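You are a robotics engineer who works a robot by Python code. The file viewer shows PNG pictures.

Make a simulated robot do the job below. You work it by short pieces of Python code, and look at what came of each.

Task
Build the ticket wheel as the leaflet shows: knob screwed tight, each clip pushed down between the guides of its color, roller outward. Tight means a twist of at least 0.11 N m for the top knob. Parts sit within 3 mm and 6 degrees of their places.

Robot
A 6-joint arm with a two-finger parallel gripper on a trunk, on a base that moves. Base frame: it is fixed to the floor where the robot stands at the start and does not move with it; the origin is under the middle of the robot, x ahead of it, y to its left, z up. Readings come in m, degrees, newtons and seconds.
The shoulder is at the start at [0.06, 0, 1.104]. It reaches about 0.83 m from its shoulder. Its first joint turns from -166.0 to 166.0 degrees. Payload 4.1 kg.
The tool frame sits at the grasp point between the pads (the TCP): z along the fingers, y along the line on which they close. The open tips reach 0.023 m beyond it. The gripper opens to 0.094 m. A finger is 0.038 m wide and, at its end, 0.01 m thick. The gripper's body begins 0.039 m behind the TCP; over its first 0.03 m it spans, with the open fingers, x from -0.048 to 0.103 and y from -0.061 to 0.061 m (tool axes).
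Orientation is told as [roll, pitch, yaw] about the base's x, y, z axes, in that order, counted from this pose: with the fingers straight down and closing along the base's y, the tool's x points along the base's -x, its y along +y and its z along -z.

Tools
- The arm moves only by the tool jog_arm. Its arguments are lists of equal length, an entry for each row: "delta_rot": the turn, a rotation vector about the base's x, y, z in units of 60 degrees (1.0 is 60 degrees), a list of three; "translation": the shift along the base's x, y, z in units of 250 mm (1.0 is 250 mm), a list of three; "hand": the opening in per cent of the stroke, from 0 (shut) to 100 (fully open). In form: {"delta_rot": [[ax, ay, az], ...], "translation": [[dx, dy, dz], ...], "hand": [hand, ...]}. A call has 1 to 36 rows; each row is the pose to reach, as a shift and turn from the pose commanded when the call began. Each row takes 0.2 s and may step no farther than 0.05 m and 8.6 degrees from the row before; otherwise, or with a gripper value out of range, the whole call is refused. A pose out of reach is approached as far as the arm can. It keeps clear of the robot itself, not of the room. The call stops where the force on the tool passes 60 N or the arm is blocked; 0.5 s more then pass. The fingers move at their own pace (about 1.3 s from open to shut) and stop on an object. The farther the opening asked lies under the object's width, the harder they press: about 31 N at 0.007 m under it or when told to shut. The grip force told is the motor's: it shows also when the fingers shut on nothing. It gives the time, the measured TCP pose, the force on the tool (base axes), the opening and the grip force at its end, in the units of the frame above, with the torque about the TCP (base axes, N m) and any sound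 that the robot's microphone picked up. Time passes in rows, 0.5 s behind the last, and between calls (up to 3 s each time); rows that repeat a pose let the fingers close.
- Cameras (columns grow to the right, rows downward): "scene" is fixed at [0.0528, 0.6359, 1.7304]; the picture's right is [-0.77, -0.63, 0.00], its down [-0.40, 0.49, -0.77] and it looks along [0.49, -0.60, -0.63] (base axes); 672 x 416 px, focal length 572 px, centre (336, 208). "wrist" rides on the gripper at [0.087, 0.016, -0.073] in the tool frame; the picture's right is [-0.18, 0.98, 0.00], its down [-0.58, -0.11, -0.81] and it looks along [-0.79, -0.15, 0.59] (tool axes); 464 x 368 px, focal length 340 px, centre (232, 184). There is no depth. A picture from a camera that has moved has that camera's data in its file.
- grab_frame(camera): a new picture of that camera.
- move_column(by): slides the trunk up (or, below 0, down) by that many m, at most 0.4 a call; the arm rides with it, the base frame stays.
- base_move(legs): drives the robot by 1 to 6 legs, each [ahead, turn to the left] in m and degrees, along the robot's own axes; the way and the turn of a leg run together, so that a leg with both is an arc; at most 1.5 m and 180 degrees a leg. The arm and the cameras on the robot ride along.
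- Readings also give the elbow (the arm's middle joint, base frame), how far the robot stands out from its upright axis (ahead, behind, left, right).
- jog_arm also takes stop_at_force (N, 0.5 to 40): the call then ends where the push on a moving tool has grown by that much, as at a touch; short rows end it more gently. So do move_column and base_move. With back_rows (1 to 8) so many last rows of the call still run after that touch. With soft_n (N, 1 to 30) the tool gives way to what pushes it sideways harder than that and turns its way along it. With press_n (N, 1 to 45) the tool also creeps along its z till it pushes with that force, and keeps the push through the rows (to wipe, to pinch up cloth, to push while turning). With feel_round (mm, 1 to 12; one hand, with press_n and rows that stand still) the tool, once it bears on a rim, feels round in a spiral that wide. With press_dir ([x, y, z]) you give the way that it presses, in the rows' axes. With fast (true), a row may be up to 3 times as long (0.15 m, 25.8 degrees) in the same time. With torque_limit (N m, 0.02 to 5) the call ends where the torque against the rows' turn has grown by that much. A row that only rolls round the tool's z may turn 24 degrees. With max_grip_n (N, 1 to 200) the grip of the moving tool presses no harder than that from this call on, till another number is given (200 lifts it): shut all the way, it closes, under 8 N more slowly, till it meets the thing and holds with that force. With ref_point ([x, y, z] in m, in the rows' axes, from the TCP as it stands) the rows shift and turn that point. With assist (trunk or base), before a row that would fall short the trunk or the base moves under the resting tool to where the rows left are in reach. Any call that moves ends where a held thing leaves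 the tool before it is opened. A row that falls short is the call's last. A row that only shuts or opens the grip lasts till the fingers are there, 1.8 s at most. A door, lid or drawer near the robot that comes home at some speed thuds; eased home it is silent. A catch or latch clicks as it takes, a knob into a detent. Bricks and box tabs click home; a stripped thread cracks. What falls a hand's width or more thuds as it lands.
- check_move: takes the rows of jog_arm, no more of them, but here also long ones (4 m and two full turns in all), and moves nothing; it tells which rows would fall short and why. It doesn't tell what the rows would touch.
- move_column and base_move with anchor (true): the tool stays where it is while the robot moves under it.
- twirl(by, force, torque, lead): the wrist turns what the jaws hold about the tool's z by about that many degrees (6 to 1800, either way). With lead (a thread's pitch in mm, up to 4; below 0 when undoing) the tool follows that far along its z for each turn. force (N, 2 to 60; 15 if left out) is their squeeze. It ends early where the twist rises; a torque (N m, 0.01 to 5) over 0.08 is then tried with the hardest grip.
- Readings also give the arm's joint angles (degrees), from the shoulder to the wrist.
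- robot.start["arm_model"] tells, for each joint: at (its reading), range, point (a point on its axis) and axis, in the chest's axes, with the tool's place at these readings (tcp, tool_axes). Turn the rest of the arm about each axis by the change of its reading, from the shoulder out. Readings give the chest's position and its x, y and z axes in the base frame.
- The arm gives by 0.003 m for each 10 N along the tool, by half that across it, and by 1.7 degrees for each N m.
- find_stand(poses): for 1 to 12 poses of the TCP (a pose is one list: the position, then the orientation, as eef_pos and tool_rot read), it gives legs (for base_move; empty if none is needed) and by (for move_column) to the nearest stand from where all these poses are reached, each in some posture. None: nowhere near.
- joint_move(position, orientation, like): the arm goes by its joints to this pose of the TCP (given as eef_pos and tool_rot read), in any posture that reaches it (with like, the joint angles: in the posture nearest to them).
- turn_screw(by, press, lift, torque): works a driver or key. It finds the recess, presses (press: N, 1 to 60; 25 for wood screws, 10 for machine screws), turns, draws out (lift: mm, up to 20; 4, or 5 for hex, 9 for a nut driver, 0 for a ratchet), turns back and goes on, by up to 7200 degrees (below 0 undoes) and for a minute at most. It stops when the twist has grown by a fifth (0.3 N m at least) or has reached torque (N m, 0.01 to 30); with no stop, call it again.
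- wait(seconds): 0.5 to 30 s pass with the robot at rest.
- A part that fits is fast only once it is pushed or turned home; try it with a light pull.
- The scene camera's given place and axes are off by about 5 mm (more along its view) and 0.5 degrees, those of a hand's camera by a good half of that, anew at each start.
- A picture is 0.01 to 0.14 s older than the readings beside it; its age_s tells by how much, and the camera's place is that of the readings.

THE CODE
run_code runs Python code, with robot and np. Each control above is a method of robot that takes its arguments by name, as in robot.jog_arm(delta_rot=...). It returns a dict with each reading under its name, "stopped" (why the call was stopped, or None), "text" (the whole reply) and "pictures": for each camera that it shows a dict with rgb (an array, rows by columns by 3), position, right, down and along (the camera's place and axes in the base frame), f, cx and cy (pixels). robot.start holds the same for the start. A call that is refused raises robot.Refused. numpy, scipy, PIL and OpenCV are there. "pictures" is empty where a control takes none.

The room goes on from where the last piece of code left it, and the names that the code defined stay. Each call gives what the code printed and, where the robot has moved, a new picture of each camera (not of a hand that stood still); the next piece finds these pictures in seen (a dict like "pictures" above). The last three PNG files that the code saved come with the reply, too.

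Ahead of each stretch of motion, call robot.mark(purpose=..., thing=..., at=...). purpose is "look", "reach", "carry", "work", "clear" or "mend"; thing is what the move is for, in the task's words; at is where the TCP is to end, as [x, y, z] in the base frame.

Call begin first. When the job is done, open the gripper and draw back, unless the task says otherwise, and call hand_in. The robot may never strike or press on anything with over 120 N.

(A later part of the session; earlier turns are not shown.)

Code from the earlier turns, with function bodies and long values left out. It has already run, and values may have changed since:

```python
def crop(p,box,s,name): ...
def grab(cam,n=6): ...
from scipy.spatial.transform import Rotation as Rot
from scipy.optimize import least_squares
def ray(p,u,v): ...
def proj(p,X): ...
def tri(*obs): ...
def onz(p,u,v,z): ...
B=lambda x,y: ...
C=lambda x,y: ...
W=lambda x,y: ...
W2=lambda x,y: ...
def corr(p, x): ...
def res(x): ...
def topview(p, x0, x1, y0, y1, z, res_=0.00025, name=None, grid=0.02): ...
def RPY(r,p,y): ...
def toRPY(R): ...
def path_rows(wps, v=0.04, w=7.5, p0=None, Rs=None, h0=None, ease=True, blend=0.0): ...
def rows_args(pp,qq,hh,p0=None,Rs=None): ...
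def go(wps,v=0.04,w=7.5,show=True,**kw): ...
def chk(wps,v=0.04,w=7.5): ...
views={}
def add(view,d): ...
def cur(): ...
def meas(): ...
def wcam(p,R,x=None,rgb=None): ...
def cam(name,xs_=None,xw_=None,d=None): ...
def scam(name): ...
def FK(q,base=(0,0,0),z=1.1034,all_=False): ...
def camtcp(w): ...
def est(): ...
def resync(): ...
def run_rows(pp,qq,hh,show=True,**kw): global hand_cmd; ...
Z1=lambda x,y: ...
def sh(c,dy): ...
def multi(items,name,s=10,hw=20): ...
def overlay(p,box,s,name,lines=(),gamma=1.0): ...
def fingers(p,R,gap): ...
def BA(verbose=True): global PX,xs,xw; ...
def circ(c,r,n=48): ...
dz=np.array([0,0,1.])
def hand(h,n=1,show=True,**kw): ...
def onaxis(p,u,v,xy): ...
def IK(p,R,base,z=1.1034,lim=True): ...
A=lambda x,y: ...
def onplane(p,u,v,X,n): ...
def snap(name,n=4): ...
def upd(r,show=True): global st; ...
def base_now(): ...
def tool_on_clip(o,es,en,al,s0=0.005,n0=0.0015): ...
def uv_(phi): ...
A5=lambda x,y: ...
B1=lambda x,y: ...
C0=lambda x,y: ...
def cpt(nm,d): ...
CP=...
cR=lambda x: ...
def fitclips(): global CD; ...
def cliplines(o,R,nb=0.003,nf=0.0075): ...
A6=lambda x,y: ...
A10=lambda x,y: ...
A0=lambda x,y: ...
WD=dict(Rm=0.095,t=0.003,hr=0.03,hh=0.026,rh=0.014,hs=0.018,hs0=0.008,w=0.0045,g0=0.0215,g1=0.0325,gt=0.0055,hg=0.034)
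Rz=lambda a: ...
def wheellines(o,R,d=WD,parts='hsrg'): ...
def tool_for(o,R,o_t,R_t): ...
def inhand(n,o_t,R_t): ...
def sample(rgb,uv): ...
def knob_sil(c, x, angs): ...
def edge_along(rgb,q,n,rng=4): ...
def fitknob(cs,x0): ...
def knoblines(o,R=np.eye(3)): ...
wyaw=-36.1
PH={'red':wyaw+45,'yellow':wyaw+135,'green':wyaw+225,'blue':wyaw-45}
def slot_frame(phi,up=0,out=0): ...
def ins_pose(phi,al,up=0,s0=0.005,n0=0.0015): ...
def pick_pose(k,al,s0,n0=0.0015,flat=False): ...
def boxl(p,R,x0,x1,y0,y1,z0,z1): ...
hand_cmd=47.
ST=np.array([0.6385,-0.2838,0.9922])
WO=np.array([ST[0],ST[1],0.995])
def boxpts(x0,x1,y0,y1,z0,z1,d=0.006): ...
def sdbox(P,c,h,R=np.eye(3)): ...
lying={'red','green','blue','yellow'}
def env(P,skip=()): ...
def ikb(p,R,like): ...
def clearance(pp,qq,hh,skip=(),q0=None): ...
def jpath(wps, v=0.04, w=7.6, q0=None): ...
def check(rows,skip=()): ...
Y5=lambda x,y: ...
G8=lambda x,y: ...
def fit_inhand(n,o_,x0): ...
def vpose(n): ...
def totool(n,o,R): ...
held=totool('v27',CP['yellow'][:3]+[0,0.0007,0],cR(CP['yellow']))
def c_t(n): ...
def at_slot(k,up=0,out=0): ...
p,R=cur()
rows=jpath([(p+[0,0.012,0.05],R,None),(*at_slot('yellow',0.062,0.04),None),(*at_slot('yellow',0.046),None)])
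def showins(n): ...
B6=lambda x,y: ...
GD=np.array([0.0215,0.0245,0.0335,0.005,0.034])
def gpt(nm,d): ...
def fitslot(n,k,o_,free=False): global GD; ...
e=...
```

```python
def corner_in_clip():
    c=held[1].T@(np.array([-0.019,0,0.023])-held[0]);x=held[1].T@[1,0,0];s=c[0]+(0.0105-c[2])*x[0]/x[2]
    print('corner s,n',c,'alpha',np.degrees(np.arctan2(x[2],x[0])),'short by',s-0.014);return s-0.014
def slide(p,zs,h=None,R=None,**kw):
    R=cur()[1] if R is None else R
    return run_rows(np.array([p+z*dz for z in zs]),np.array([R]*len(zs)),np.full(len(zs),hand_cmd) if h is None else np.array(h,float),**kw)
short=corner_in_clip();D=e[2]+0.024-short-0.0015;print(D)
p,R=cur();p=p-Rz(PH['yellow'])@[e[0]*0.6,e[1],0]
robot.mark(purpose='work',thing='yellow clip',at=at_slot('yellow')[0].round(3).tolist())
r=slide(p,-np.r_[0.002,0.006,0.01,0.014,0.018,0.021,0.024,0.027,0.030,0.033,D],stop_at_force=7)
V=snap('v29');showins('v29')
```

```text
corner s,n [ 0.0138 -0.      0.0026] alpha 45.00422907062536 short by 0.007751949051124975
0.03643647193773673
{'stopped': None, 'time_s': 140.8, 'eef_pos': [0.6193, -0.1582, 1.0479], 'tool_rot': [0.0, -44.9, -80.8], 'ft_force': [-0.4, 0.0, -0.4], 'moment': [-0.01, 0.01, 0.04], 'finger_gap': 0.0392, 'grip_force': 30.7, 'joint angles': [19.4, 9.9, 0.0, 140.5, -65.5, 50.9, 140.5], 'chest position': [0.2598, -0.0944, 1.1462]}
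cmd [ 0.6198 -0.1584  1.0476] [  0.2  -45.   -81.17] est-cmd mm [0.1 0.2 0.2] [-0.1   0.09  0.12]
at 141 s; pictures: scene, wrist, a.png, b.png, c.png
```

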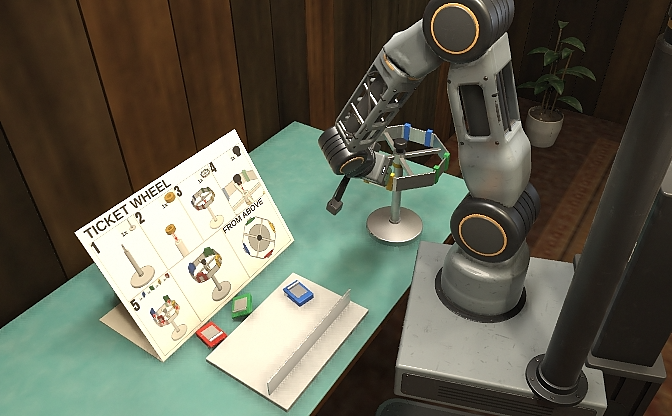

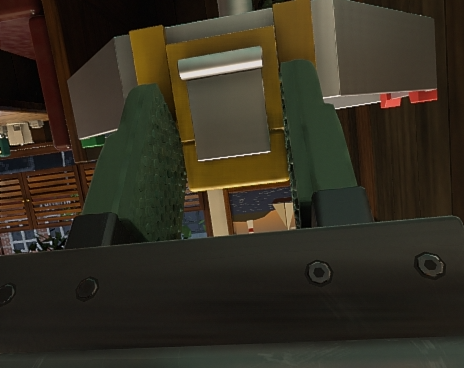

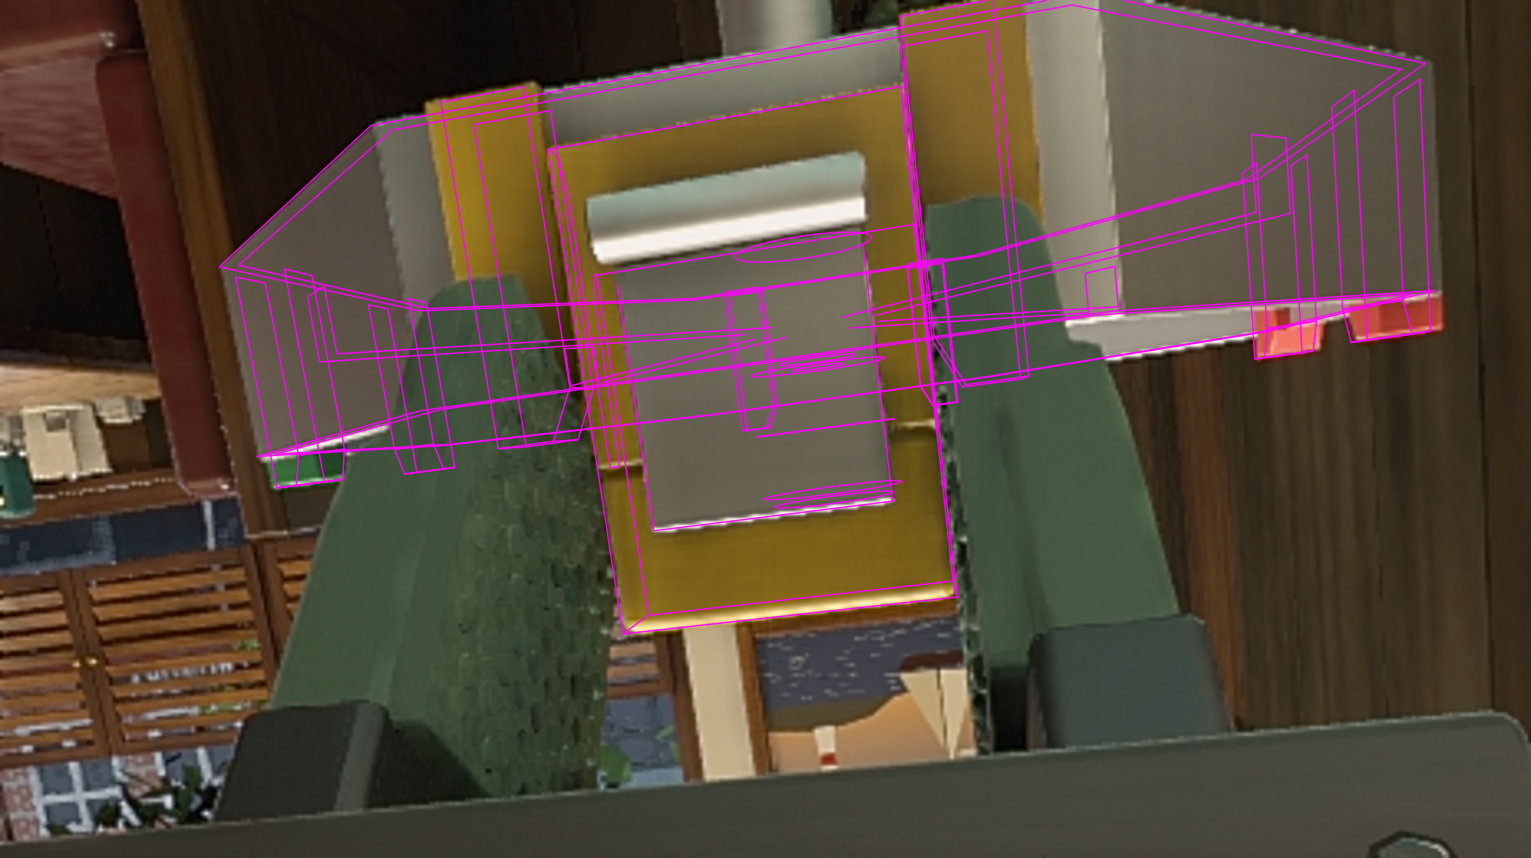

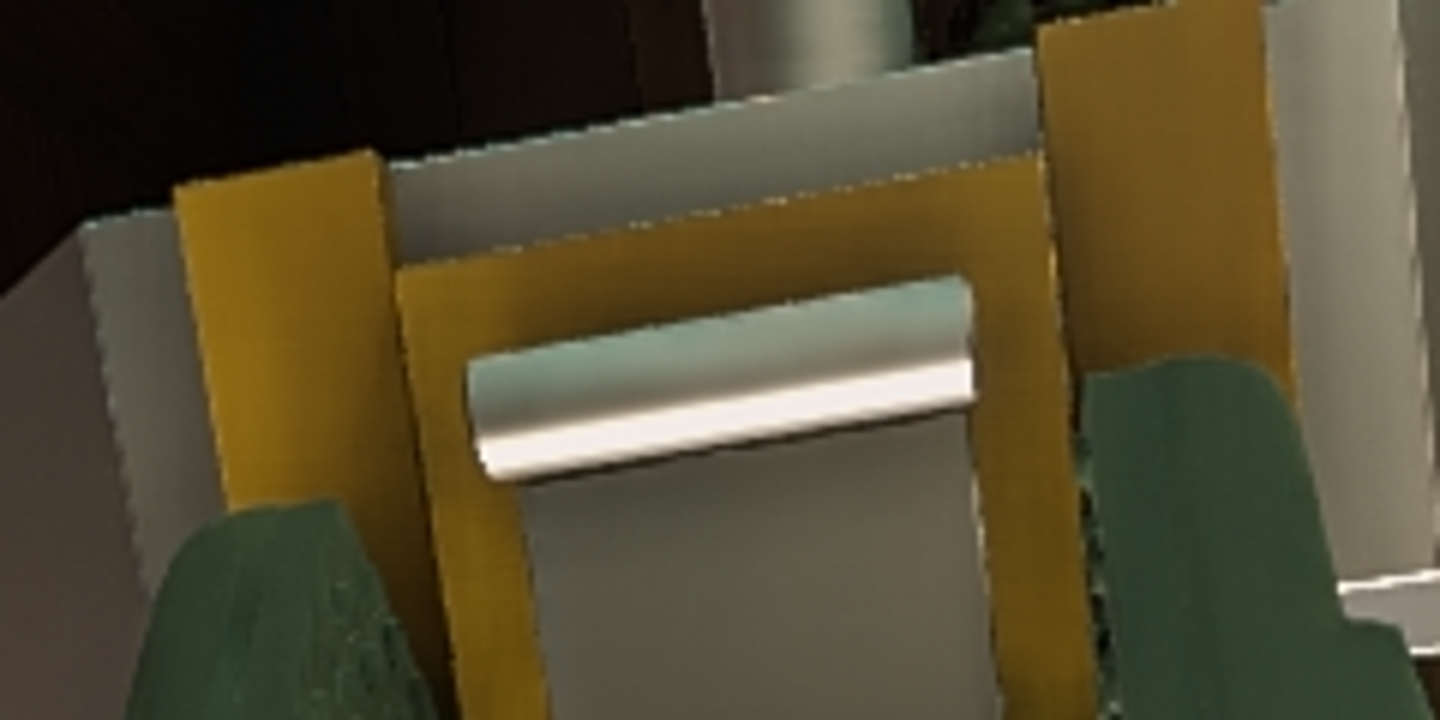

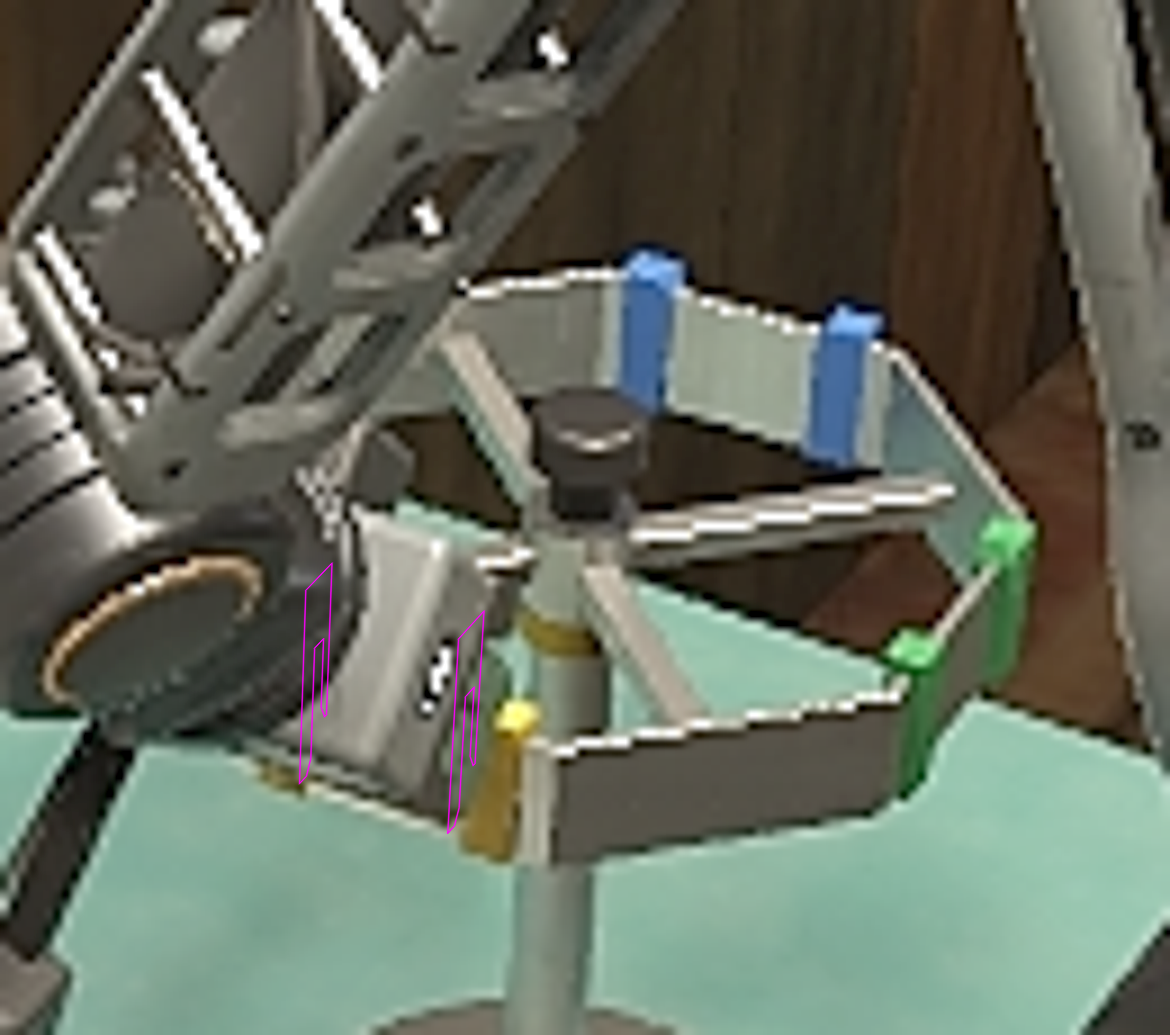

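```python
WD.update(Rm=0.1,g0=0.0209,g1=0.034,gt=0.0048)
r=hand(49);V=snap('v30');showins('v30')
```

```text
{'stopped': None, 'time_s': 141.8, 'eef_pos': [0.6191, -0.1582, 1.0478], 'tool_rot': [0.0, -44.9, -80.8], 'ft_force': [-0.5, -0.6, -0.2], 'mean force': [0.09, 0.0, -0.49], 'moment': [-0.01, 0.01, 0.02], 'finger_gap': 0.0459, 'grip_force': 0.0, 'joint angles': [19.4, 9.9, 0.0, 140.5, -65.5, 50.9, 140.5], 'chest position': [0.2598, -0.0944, 1.1462]}
cmd [ 0.6198 -0.1584  1.0476] [  0.2  -45.   -81.17] est-cmd mm [0.  0.2 0.1] [-0.09  0.1   0.14]
at 142 s; pictures: scene, wrist, a.png, b.png, c.png
```

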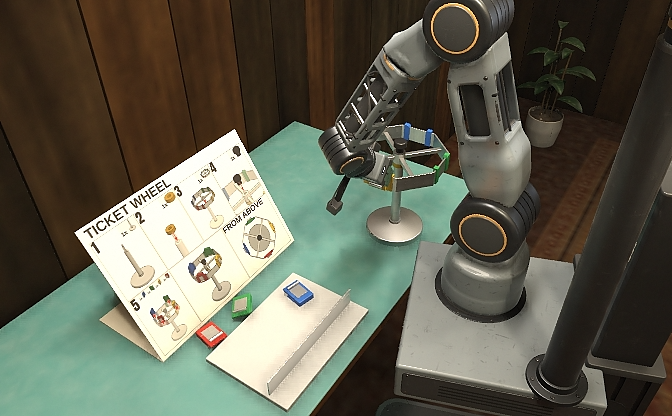

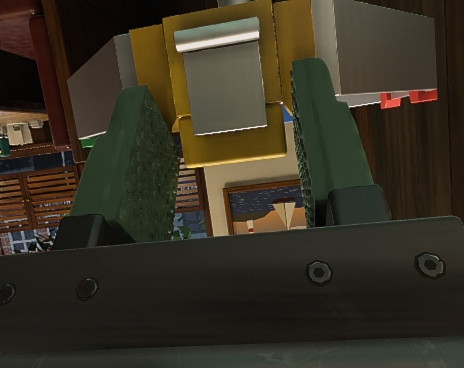

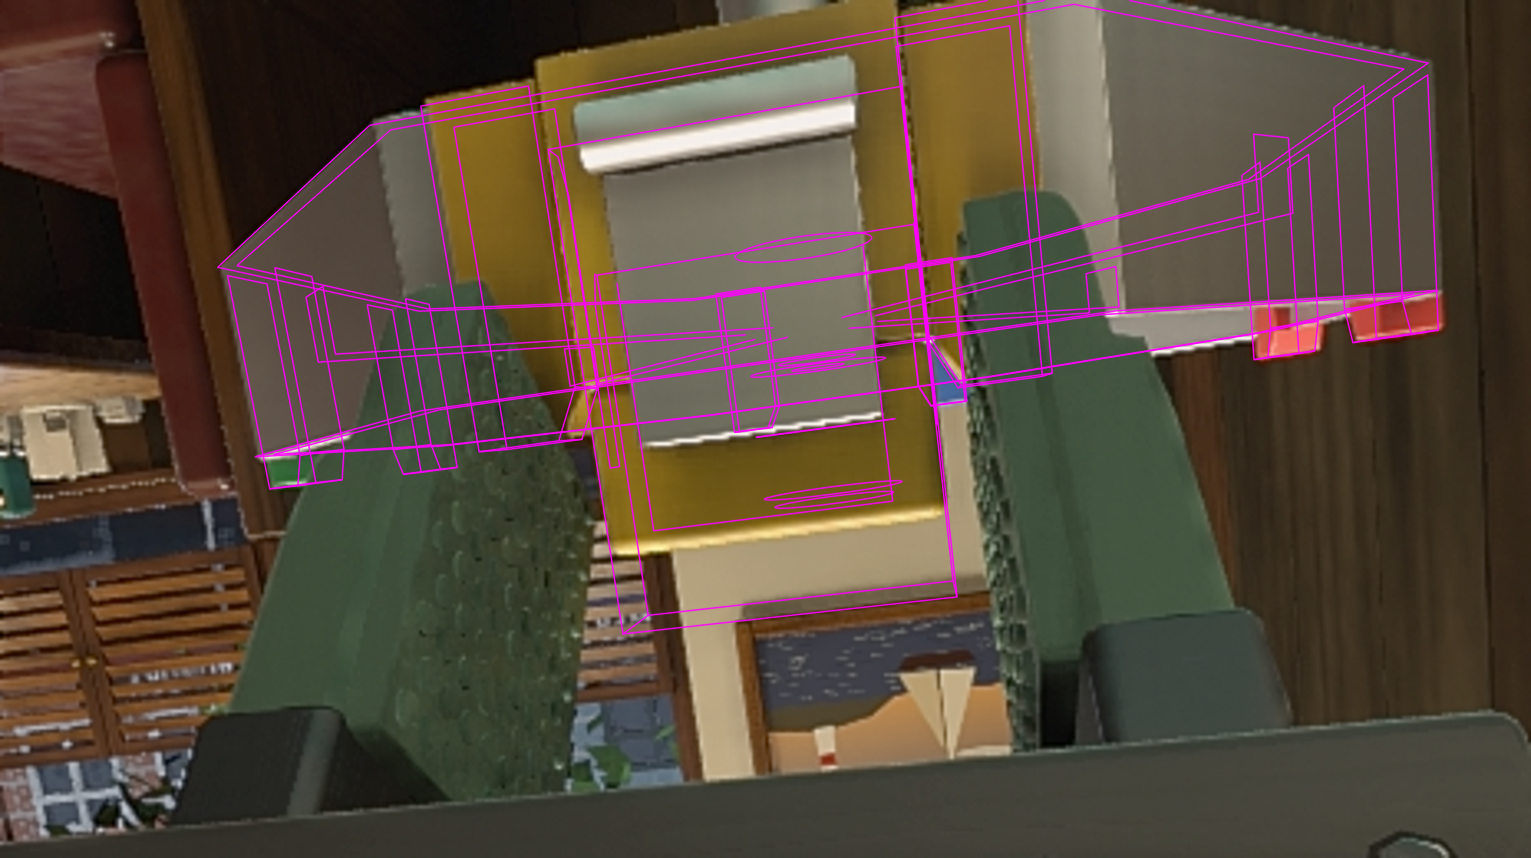

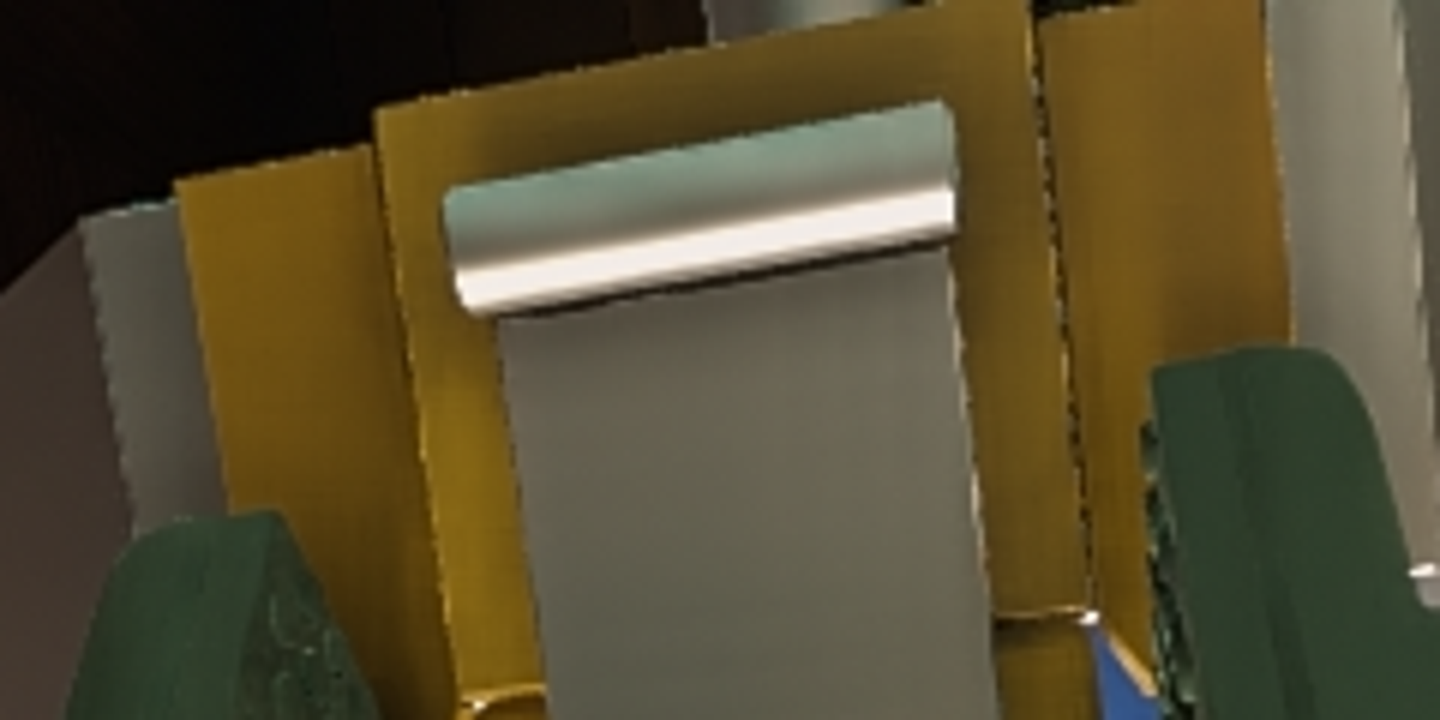

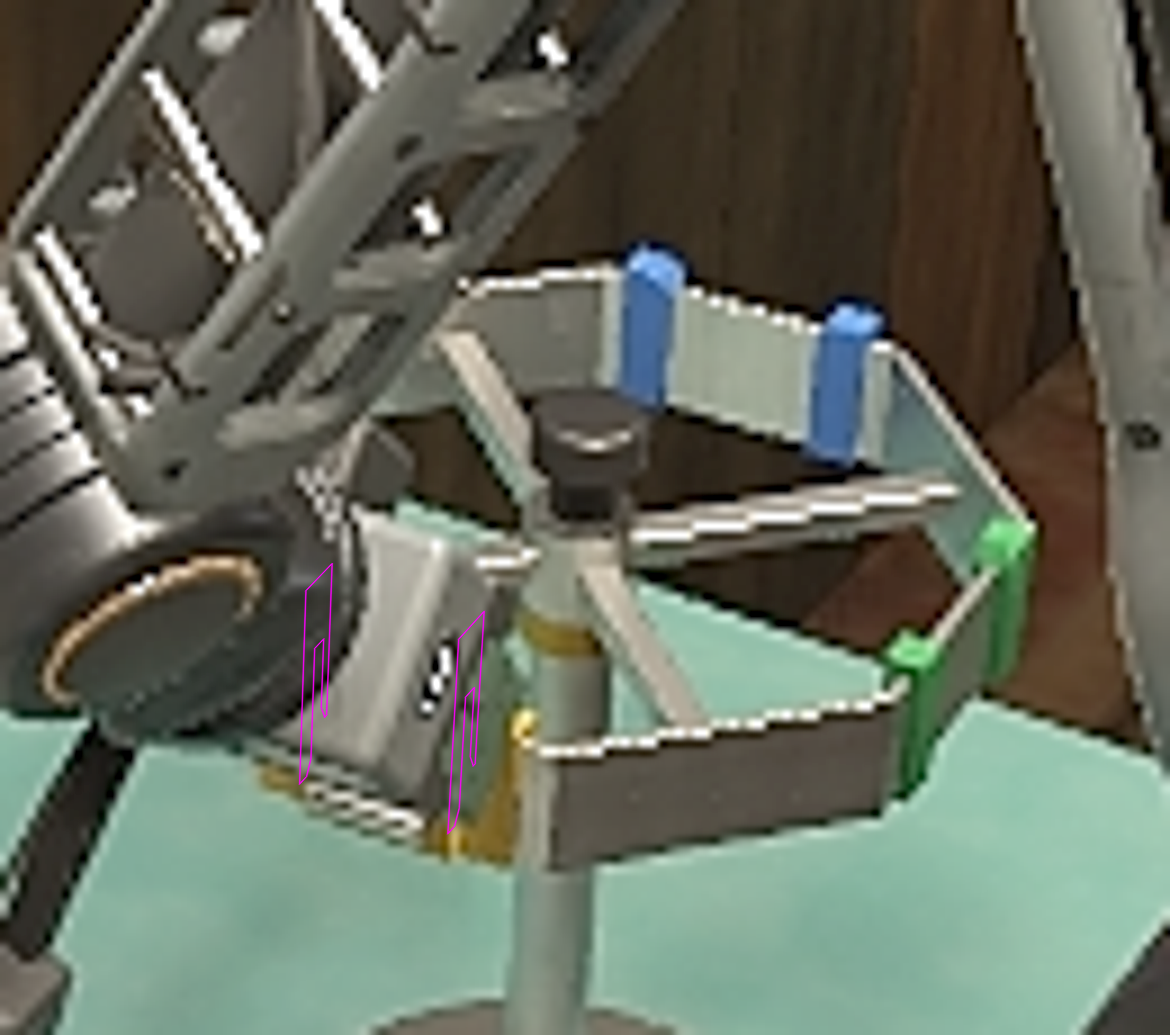

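```python
held=(held[0]+held[1]@[0.0097,0,0],held[1])
r=hand(30)
p,R=cur()
r=slide(p,-np.arange(1,9)*0.001,stop_at_force=10);print(r['text'])
V=snap('v31');showins('v31')
```

```text
{'stopped': None, 'time_s': 142.4, 'eef_pos': [0.6192, -0.1582, 1.0478], 'tool_rot': [0.0, -44.9, -80.8], 'ft_force': [0.3, 0.3, 0.5], 'mean force': [0.03, -0.1, -0.09], 'moment': [0.02, -0.01, 0.03], 'finger_gap': 0.0388, 'grip_force': 30.8, 'joint angles': [19.4, 9.9, 0.0, 140.5, -65.5, 50.9, 140.5], 'chest position': [0.2598, -0.0943, 1.1462]}
cmd [ 0.6198 -0.1584  1.0476] [  0.2  -45.   -81.17] est-cmd mm [0.1 0.2 0.1] [-0.09  0.08  0.14]
{'stopped': "stopped in row 8: the force on the tool changed by as much as was asked; the commanded pose now lies on the row's line, as far along as the tool got", 'time_s': 144.8, 'eef_pos': [0.6185, -0.1582, 1.0431], 'tool_rot': [0.2, -45.3, -81.1], 'ft_force': [-0.5, -0.9, 2.9], 'moment': [-0.14, 0.04, -0.07], 'finger_gap': 0.0388, 'grip_force': 31.0, 'joint angles': [19.2, 10.8, 0.0, 140.6, -66.4, 50.8, 142.1], 'chest position': [0.2597, -0.0944, 1.1461]}

resync [ 0.6201 -0.1583  1.0436] [  0.2887 -45.4143 -81.1476]
cmd [ 0.6201 -0.1583  1.0436] [  0.29 -45.41 -81.15] est-cmd mm [0. 0. 0.] [0. 0. 0.]
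time_s: 144.8
eef_pos: [0.6185, -0.1582, 1.0431]
tool_rot: [0.2, -45.3, -81.1]
ft_force: [-0.5, -0.9, 2.9]
moment: [-0.14, 0.04, -0.07]
finger_gap: 0.0388
grip_force: 31.0
joint angles: [19.2, 10.8, 0.0, 140.6, -66.4, 50.8, 142.1]
elbow: [0.4081, -0.0555, 1.4455]
joints allow a turn about the tool's z of: [30.0, -310.0]
trunk travel left (down, up): [-0.577, 0.013]
robot x, y, heading: [0.2637, -0.0917, 25.8]
stands out: [0.39, 0.255, 0.27, 0.268]
chest position: [0.2597, -0.0944, 1.1461]
chest axes: [[0.8987, 0.4386, 0.0001], [-0.4386, 0.8987, 0.0], [-0.0001, 0.0, 1.0]]
stopped in row 8: the force on the tool changed by as much as was asked; the commanded pose now lies on the row's line, as far along as the tool got
at 145 s; pictures: scene, wrist, a.png, b.png, c.png
```

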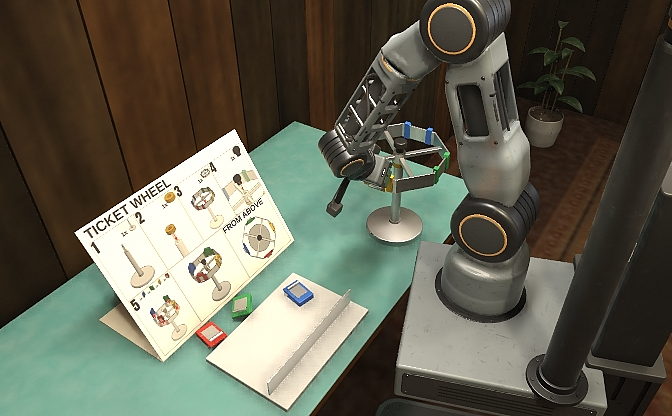

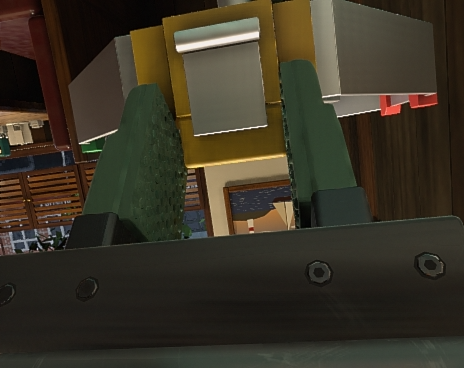

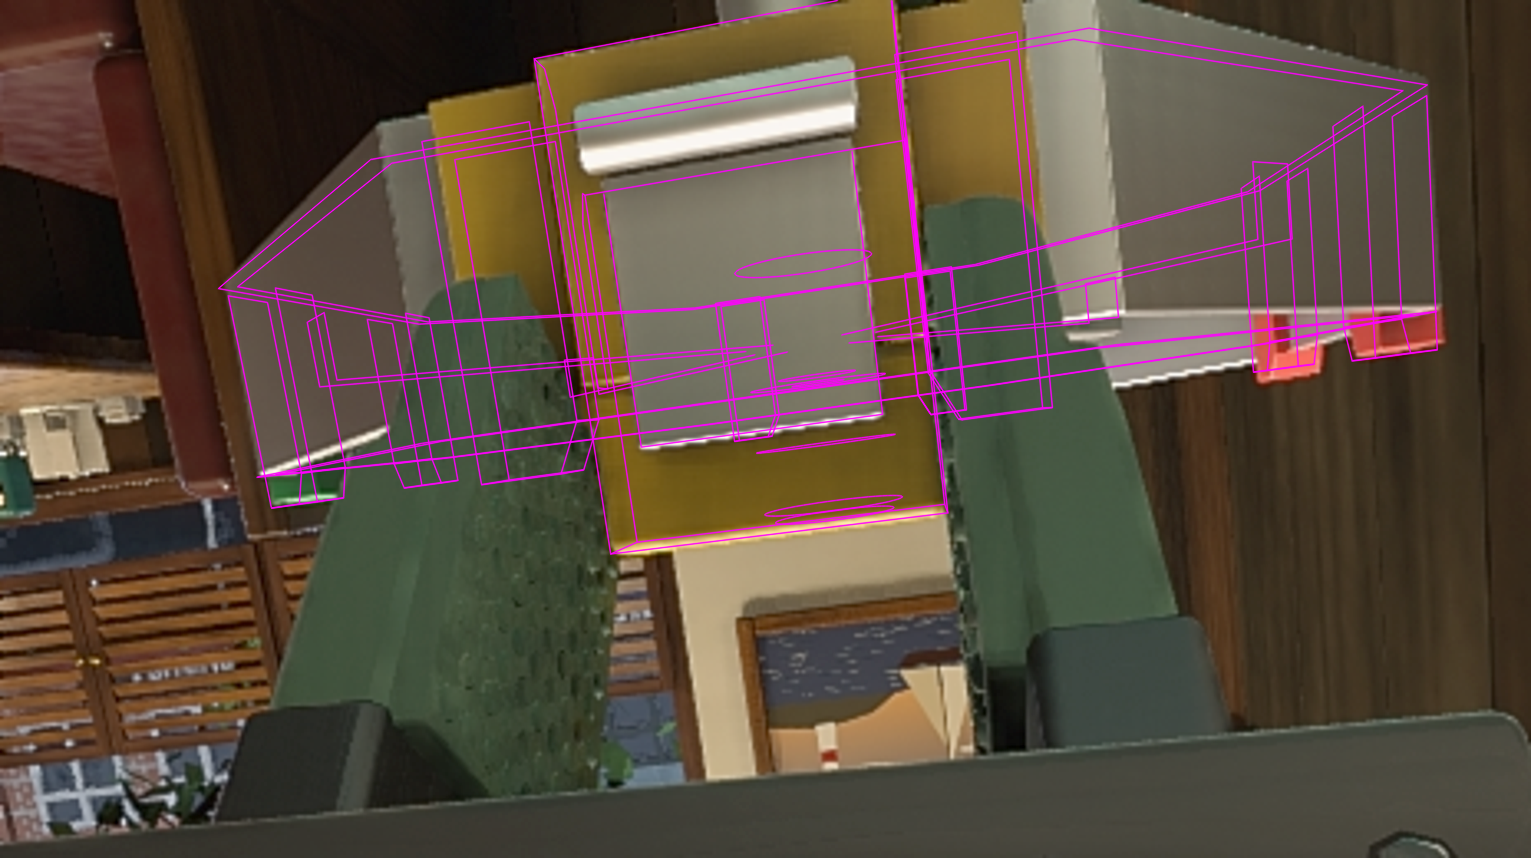

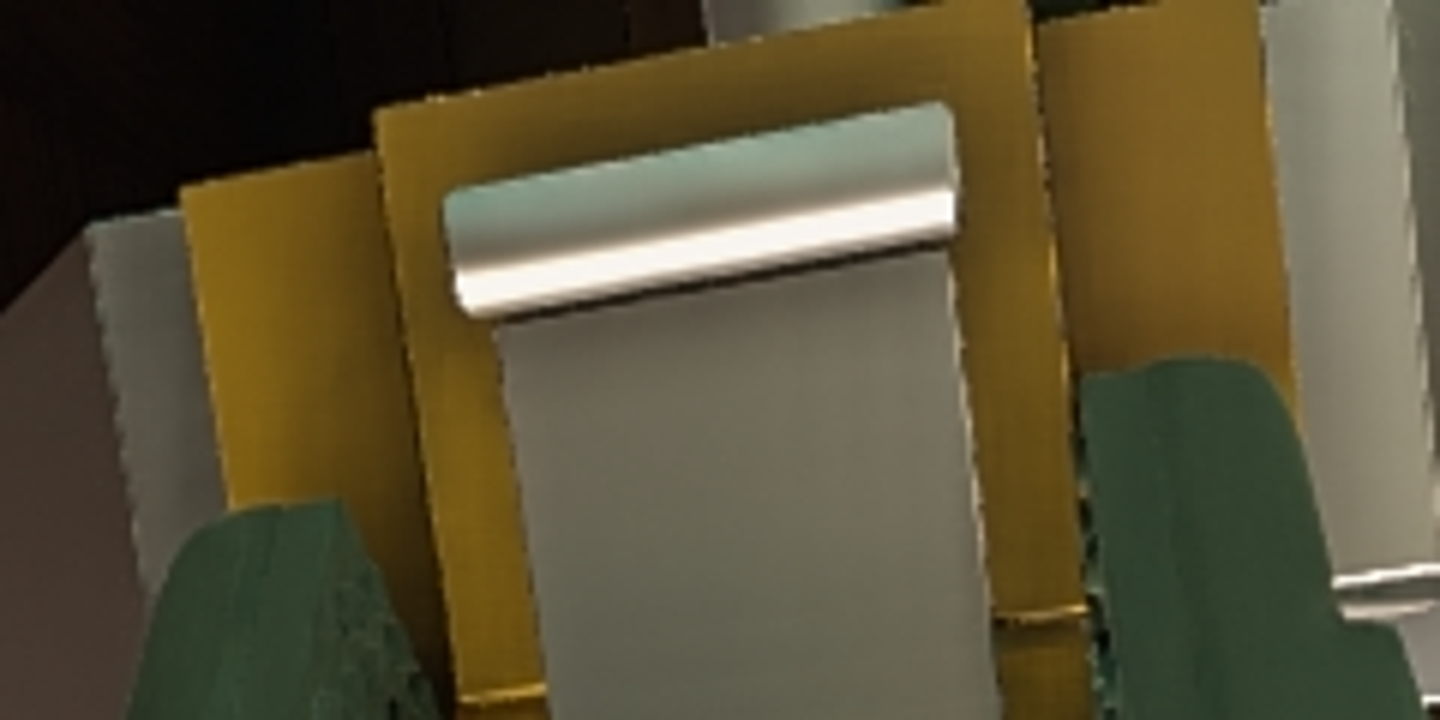

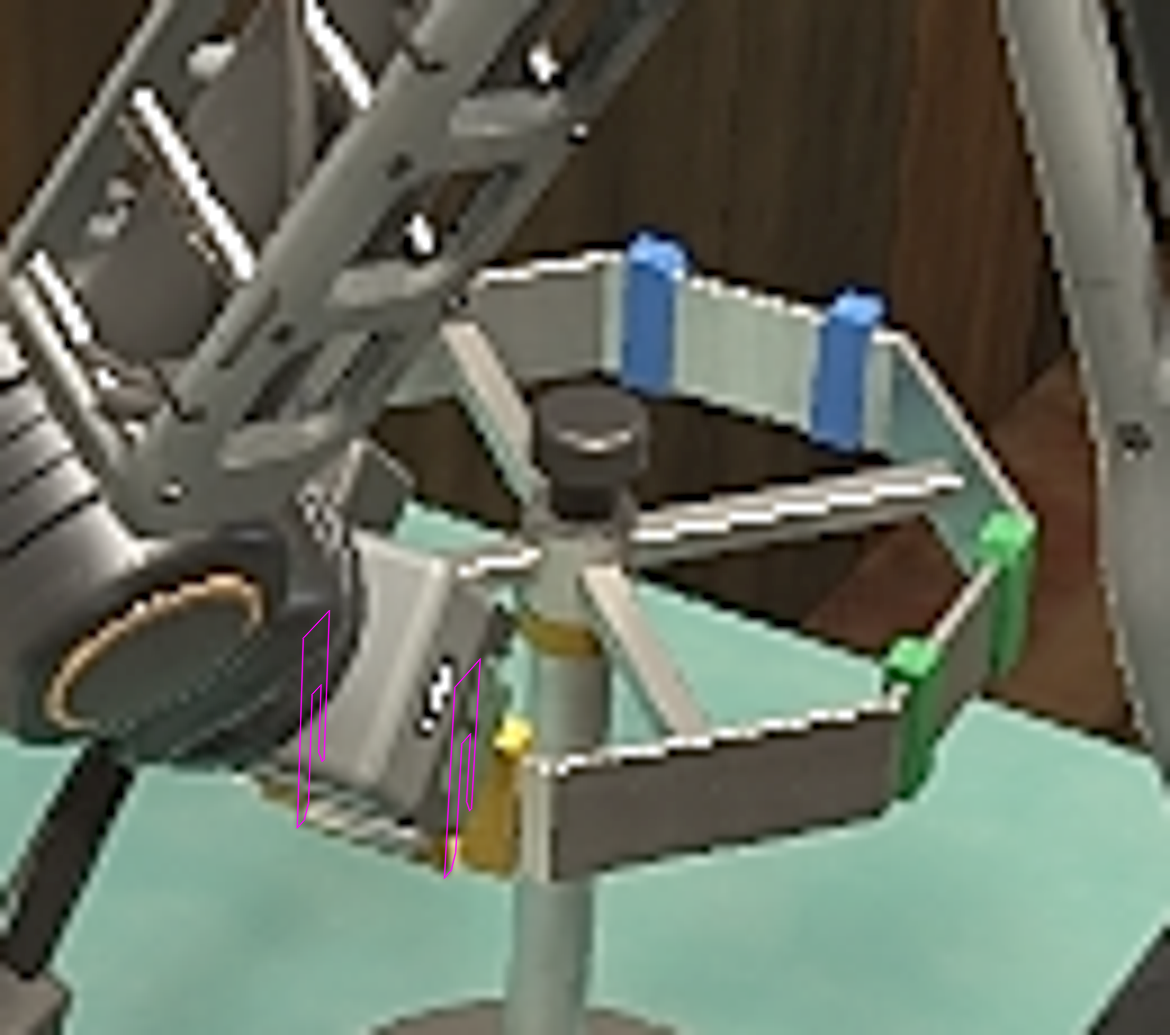

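```python
p,R=cur()
r=slide(p,np.r_[0.002,0.004,0.006,0.008,0.0095,0.011],stop_at_force=5.5)
V=snap('v32');showins('v32')
```

```text
{'stopped': None, 'time_s': 146.4, 'eef_pos': [0.6191, -0.1575, 1.0542], 'tool_rot': [0.5, -44.8, -81.2], 'ft_force': [-0.3, -0.5, 0.4], 'moment': [-0.01, 0.0, -0.02], 'finger_gap': 0.0388, 'grip_force': 31.0, 'joint angles': [19.4, 8.6, 0.0, 140.5, -64.6, 51.2, 139.2], 'chest position': [0.2597, -0.0943, 1.1462]}
cmd [ 0.6201 -0.1583  1.0546] [  0.29 -45.41 -81.15] est-cmd mm [-0.6  0.2 -0.4] [ 0.53 -0.05  0.11]
at 146 s; pictures: scene, wrist, a.png, b.png, c.png
```

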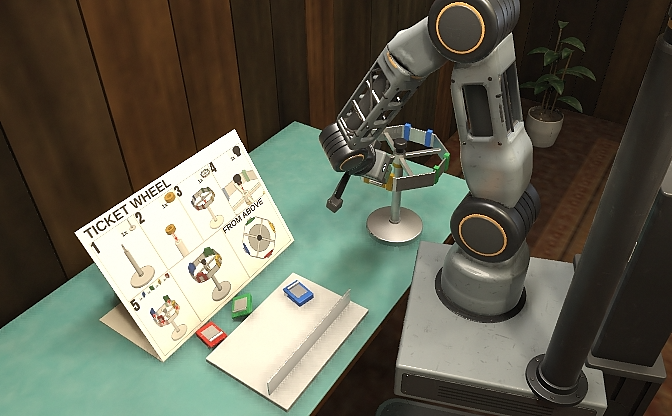

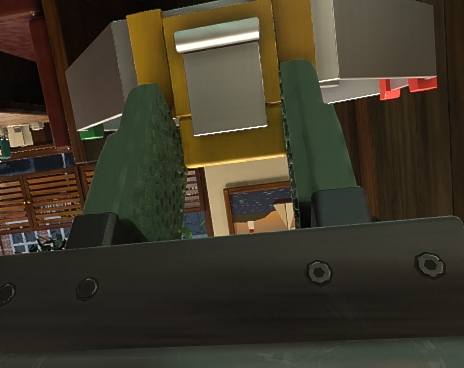

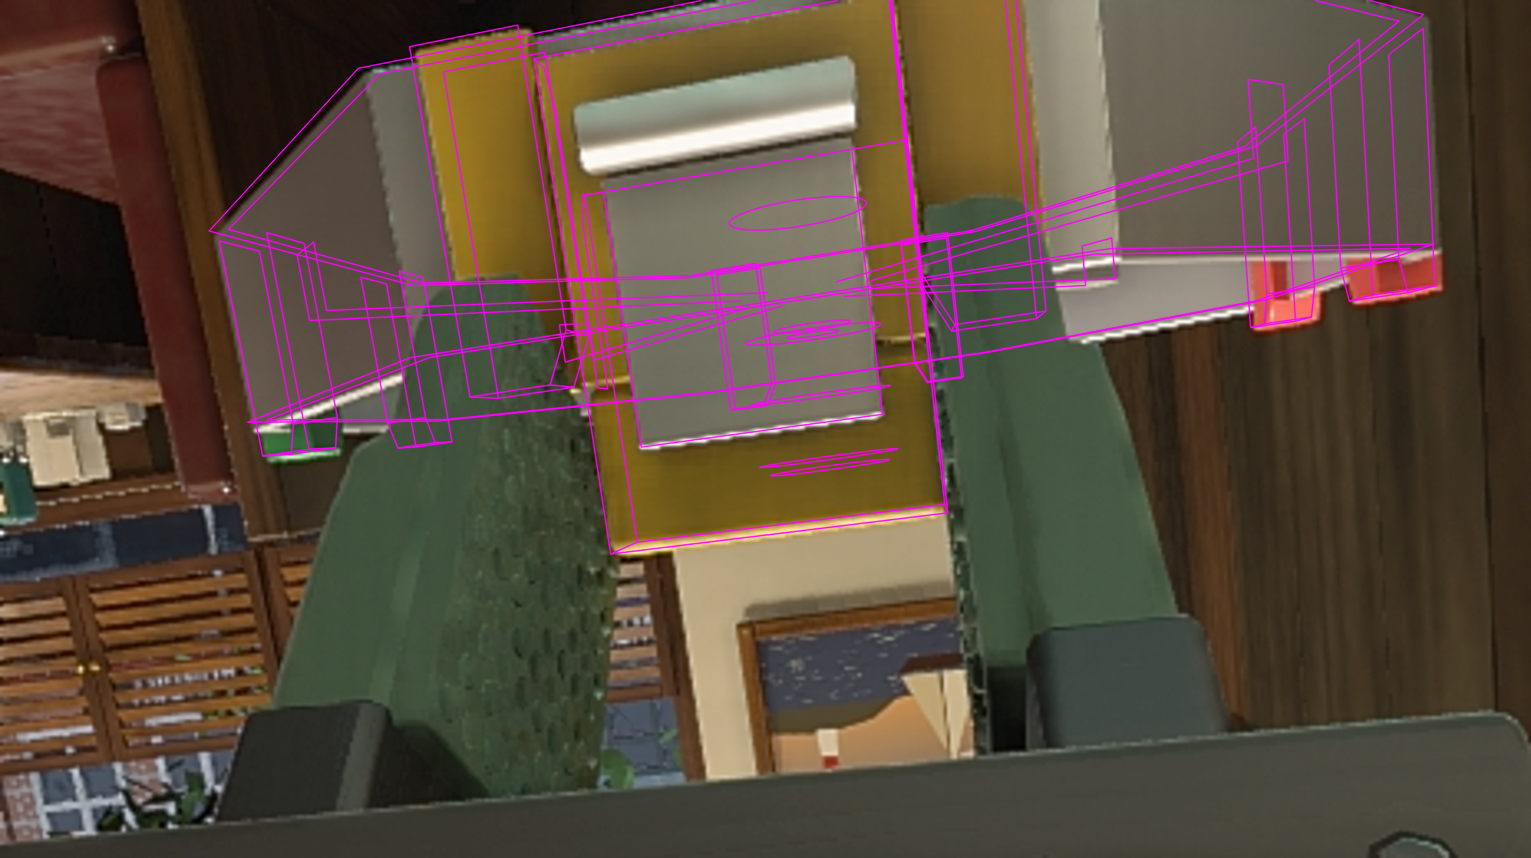

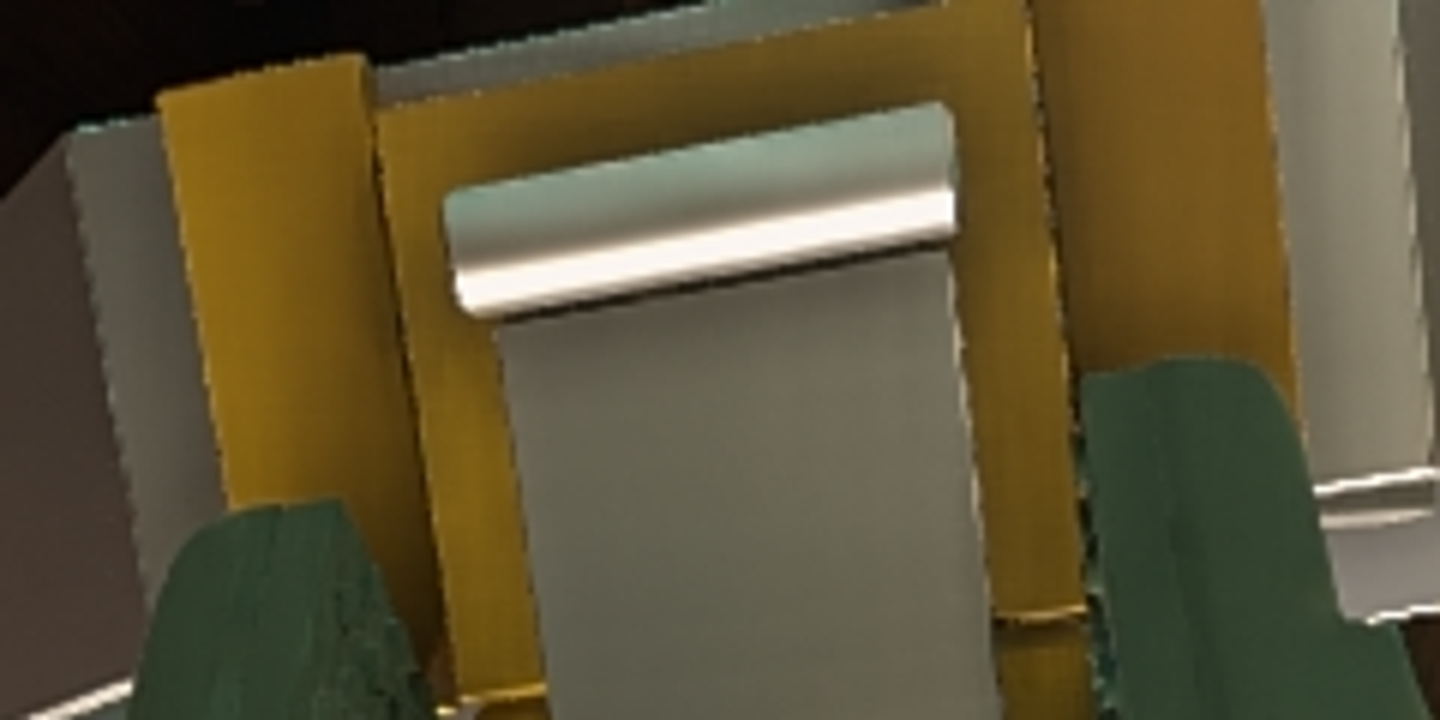

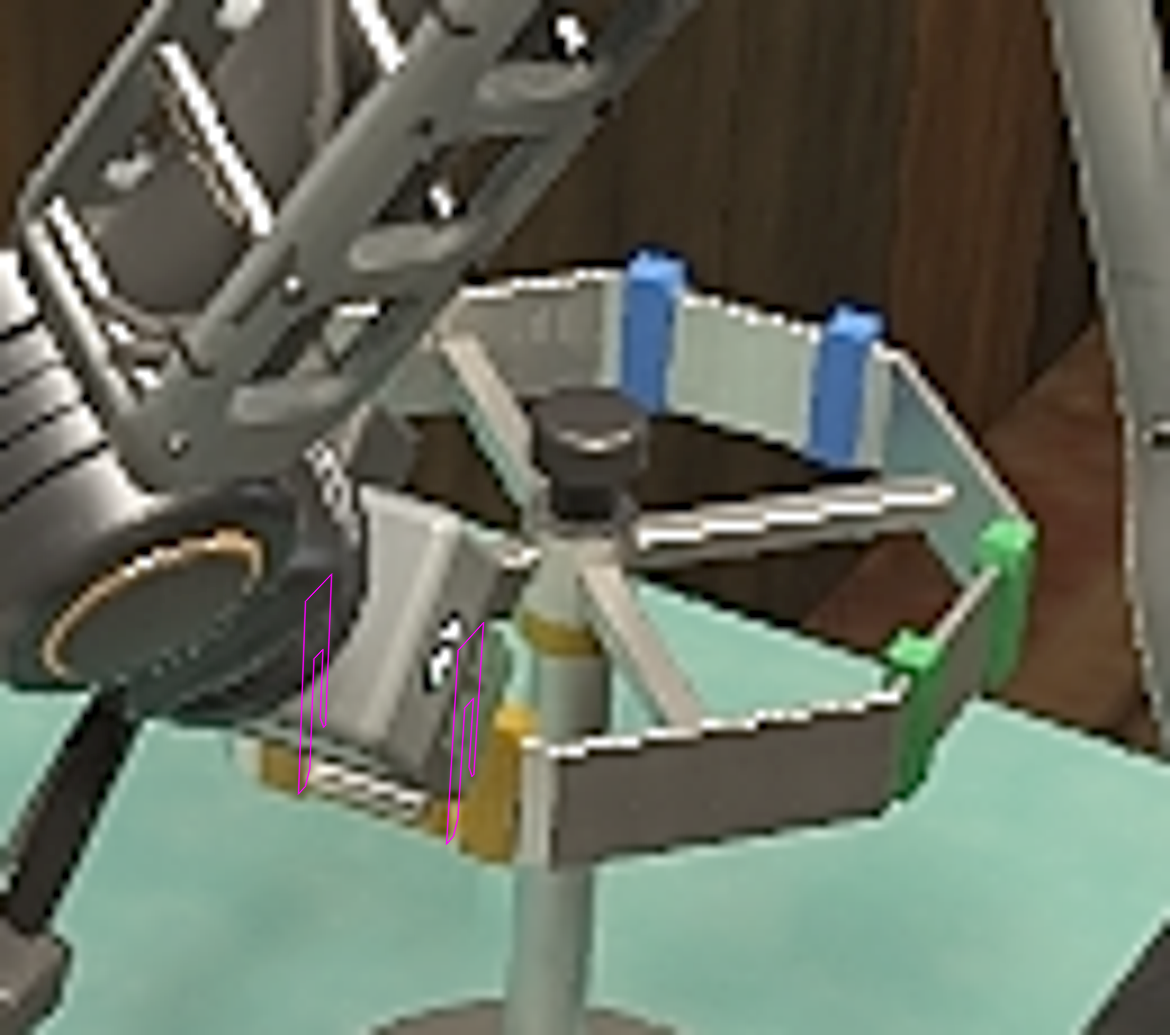

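```python
p,R=cur();p=p+Rz(PH['yellow'])@[-0.0003,-0.0003,0]
r=slide(p,np.r_[0.006,0.018,0.029,0.032,0.029,0.021,0.012,0.003,-0.003])
p,R=cur()
r=slide(p,-np.r_[0.002,0.004,0.006,0.008,0.009,0.01,0.011,0.0115,0.0115,0.0115],stop_at_force=15);print(r['text'])
V=snap('v33');showins('v33')
```

```text
{'stopped': None, 'time_s': 148.6, 'eef_pos': [0.6198, -0.1574, 1.0511], 'tool_rot': [0.4, -44.8, -81.2], 'ft_force': [-0.4, 0.2, -0.1], 'moment': [0.03, -0.01, -0.04], 'finger_gap': 0.0388, 'grip_force': 30.6, 'joint angles': [19.5, 9.3, 0.0, 140.4, -65.1, 50.9, 139.9], 'chest position': [0.2598, -0.0943, 1.1462]}
cmd [ 0.6204 -0.1585  1.0516] [  0.29 -45.41 -81.15] est-cmd mm [-0.   0.1 -0.8] [ 0.48 -0.01  0.03]
{'stopped': None, 'time_s': 150.7, 'eef_pos': [0.6198, -0.156, 1.0435], 'tool_rot': [0.3, -45.4, -81.1], 'ft_force': [0.7, -0.9, 8.9], 'mean force': [0.22, -1.1, 9.47], 'moment': [-0.28, 0.06, -0.03], 'finger_gap': 0.0388, 'grip_force': 30.8, 'joint angles': [19.1, 11.1, 0.0, 140.5, -66.7, 50.9, 142.5], 'chest position': [0.2594, -0.0943, 1.1462]}
cmd [ 0.6204 -0.1585  1.0401] [  0.29 -45.41 -81.15] est-cmd mm [-0.6  0.5  2.5] [-0.15 -0.14  0.03]
time_s: 150.7
eef_pos: [0.6198, -0.156, 1.0435]
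tool_rot: [0.3, -45.4, -81.1]
ft_force: [0.7, -0.9, 8.9]
mean force: [0.22, -1.1, 9.47]
moment: [-0.28, 0.06, -0.03]
finger_gap: 0.0388
grip_force: 30.8
joint angles: [19.1, 11.1, 0.0, 140.5, -66.7, 50.9, 142.5]
elbow: [0.4097, -0.0558, 1.4457]
joints allow a turn about the tool's z of: [30.0, -310.0]
trunk travel left (down, up): [-0.577, 0.013]
robot x, y, heading: [0.2637, -0.0917, 25.8]
stands out: [0.39, 0.255, 0.27, 0.268]
chest position: [0.2594, -0.0943, 1.1462]
chest axes: [[0.8987, 0.4386, 0.0003], [-0.4386, 0.8987, -0.0002], [-0.0004, 0.0, 1.0]]
at 151 s; pictures: scene, wrist, a.png, b.png, c.png
```

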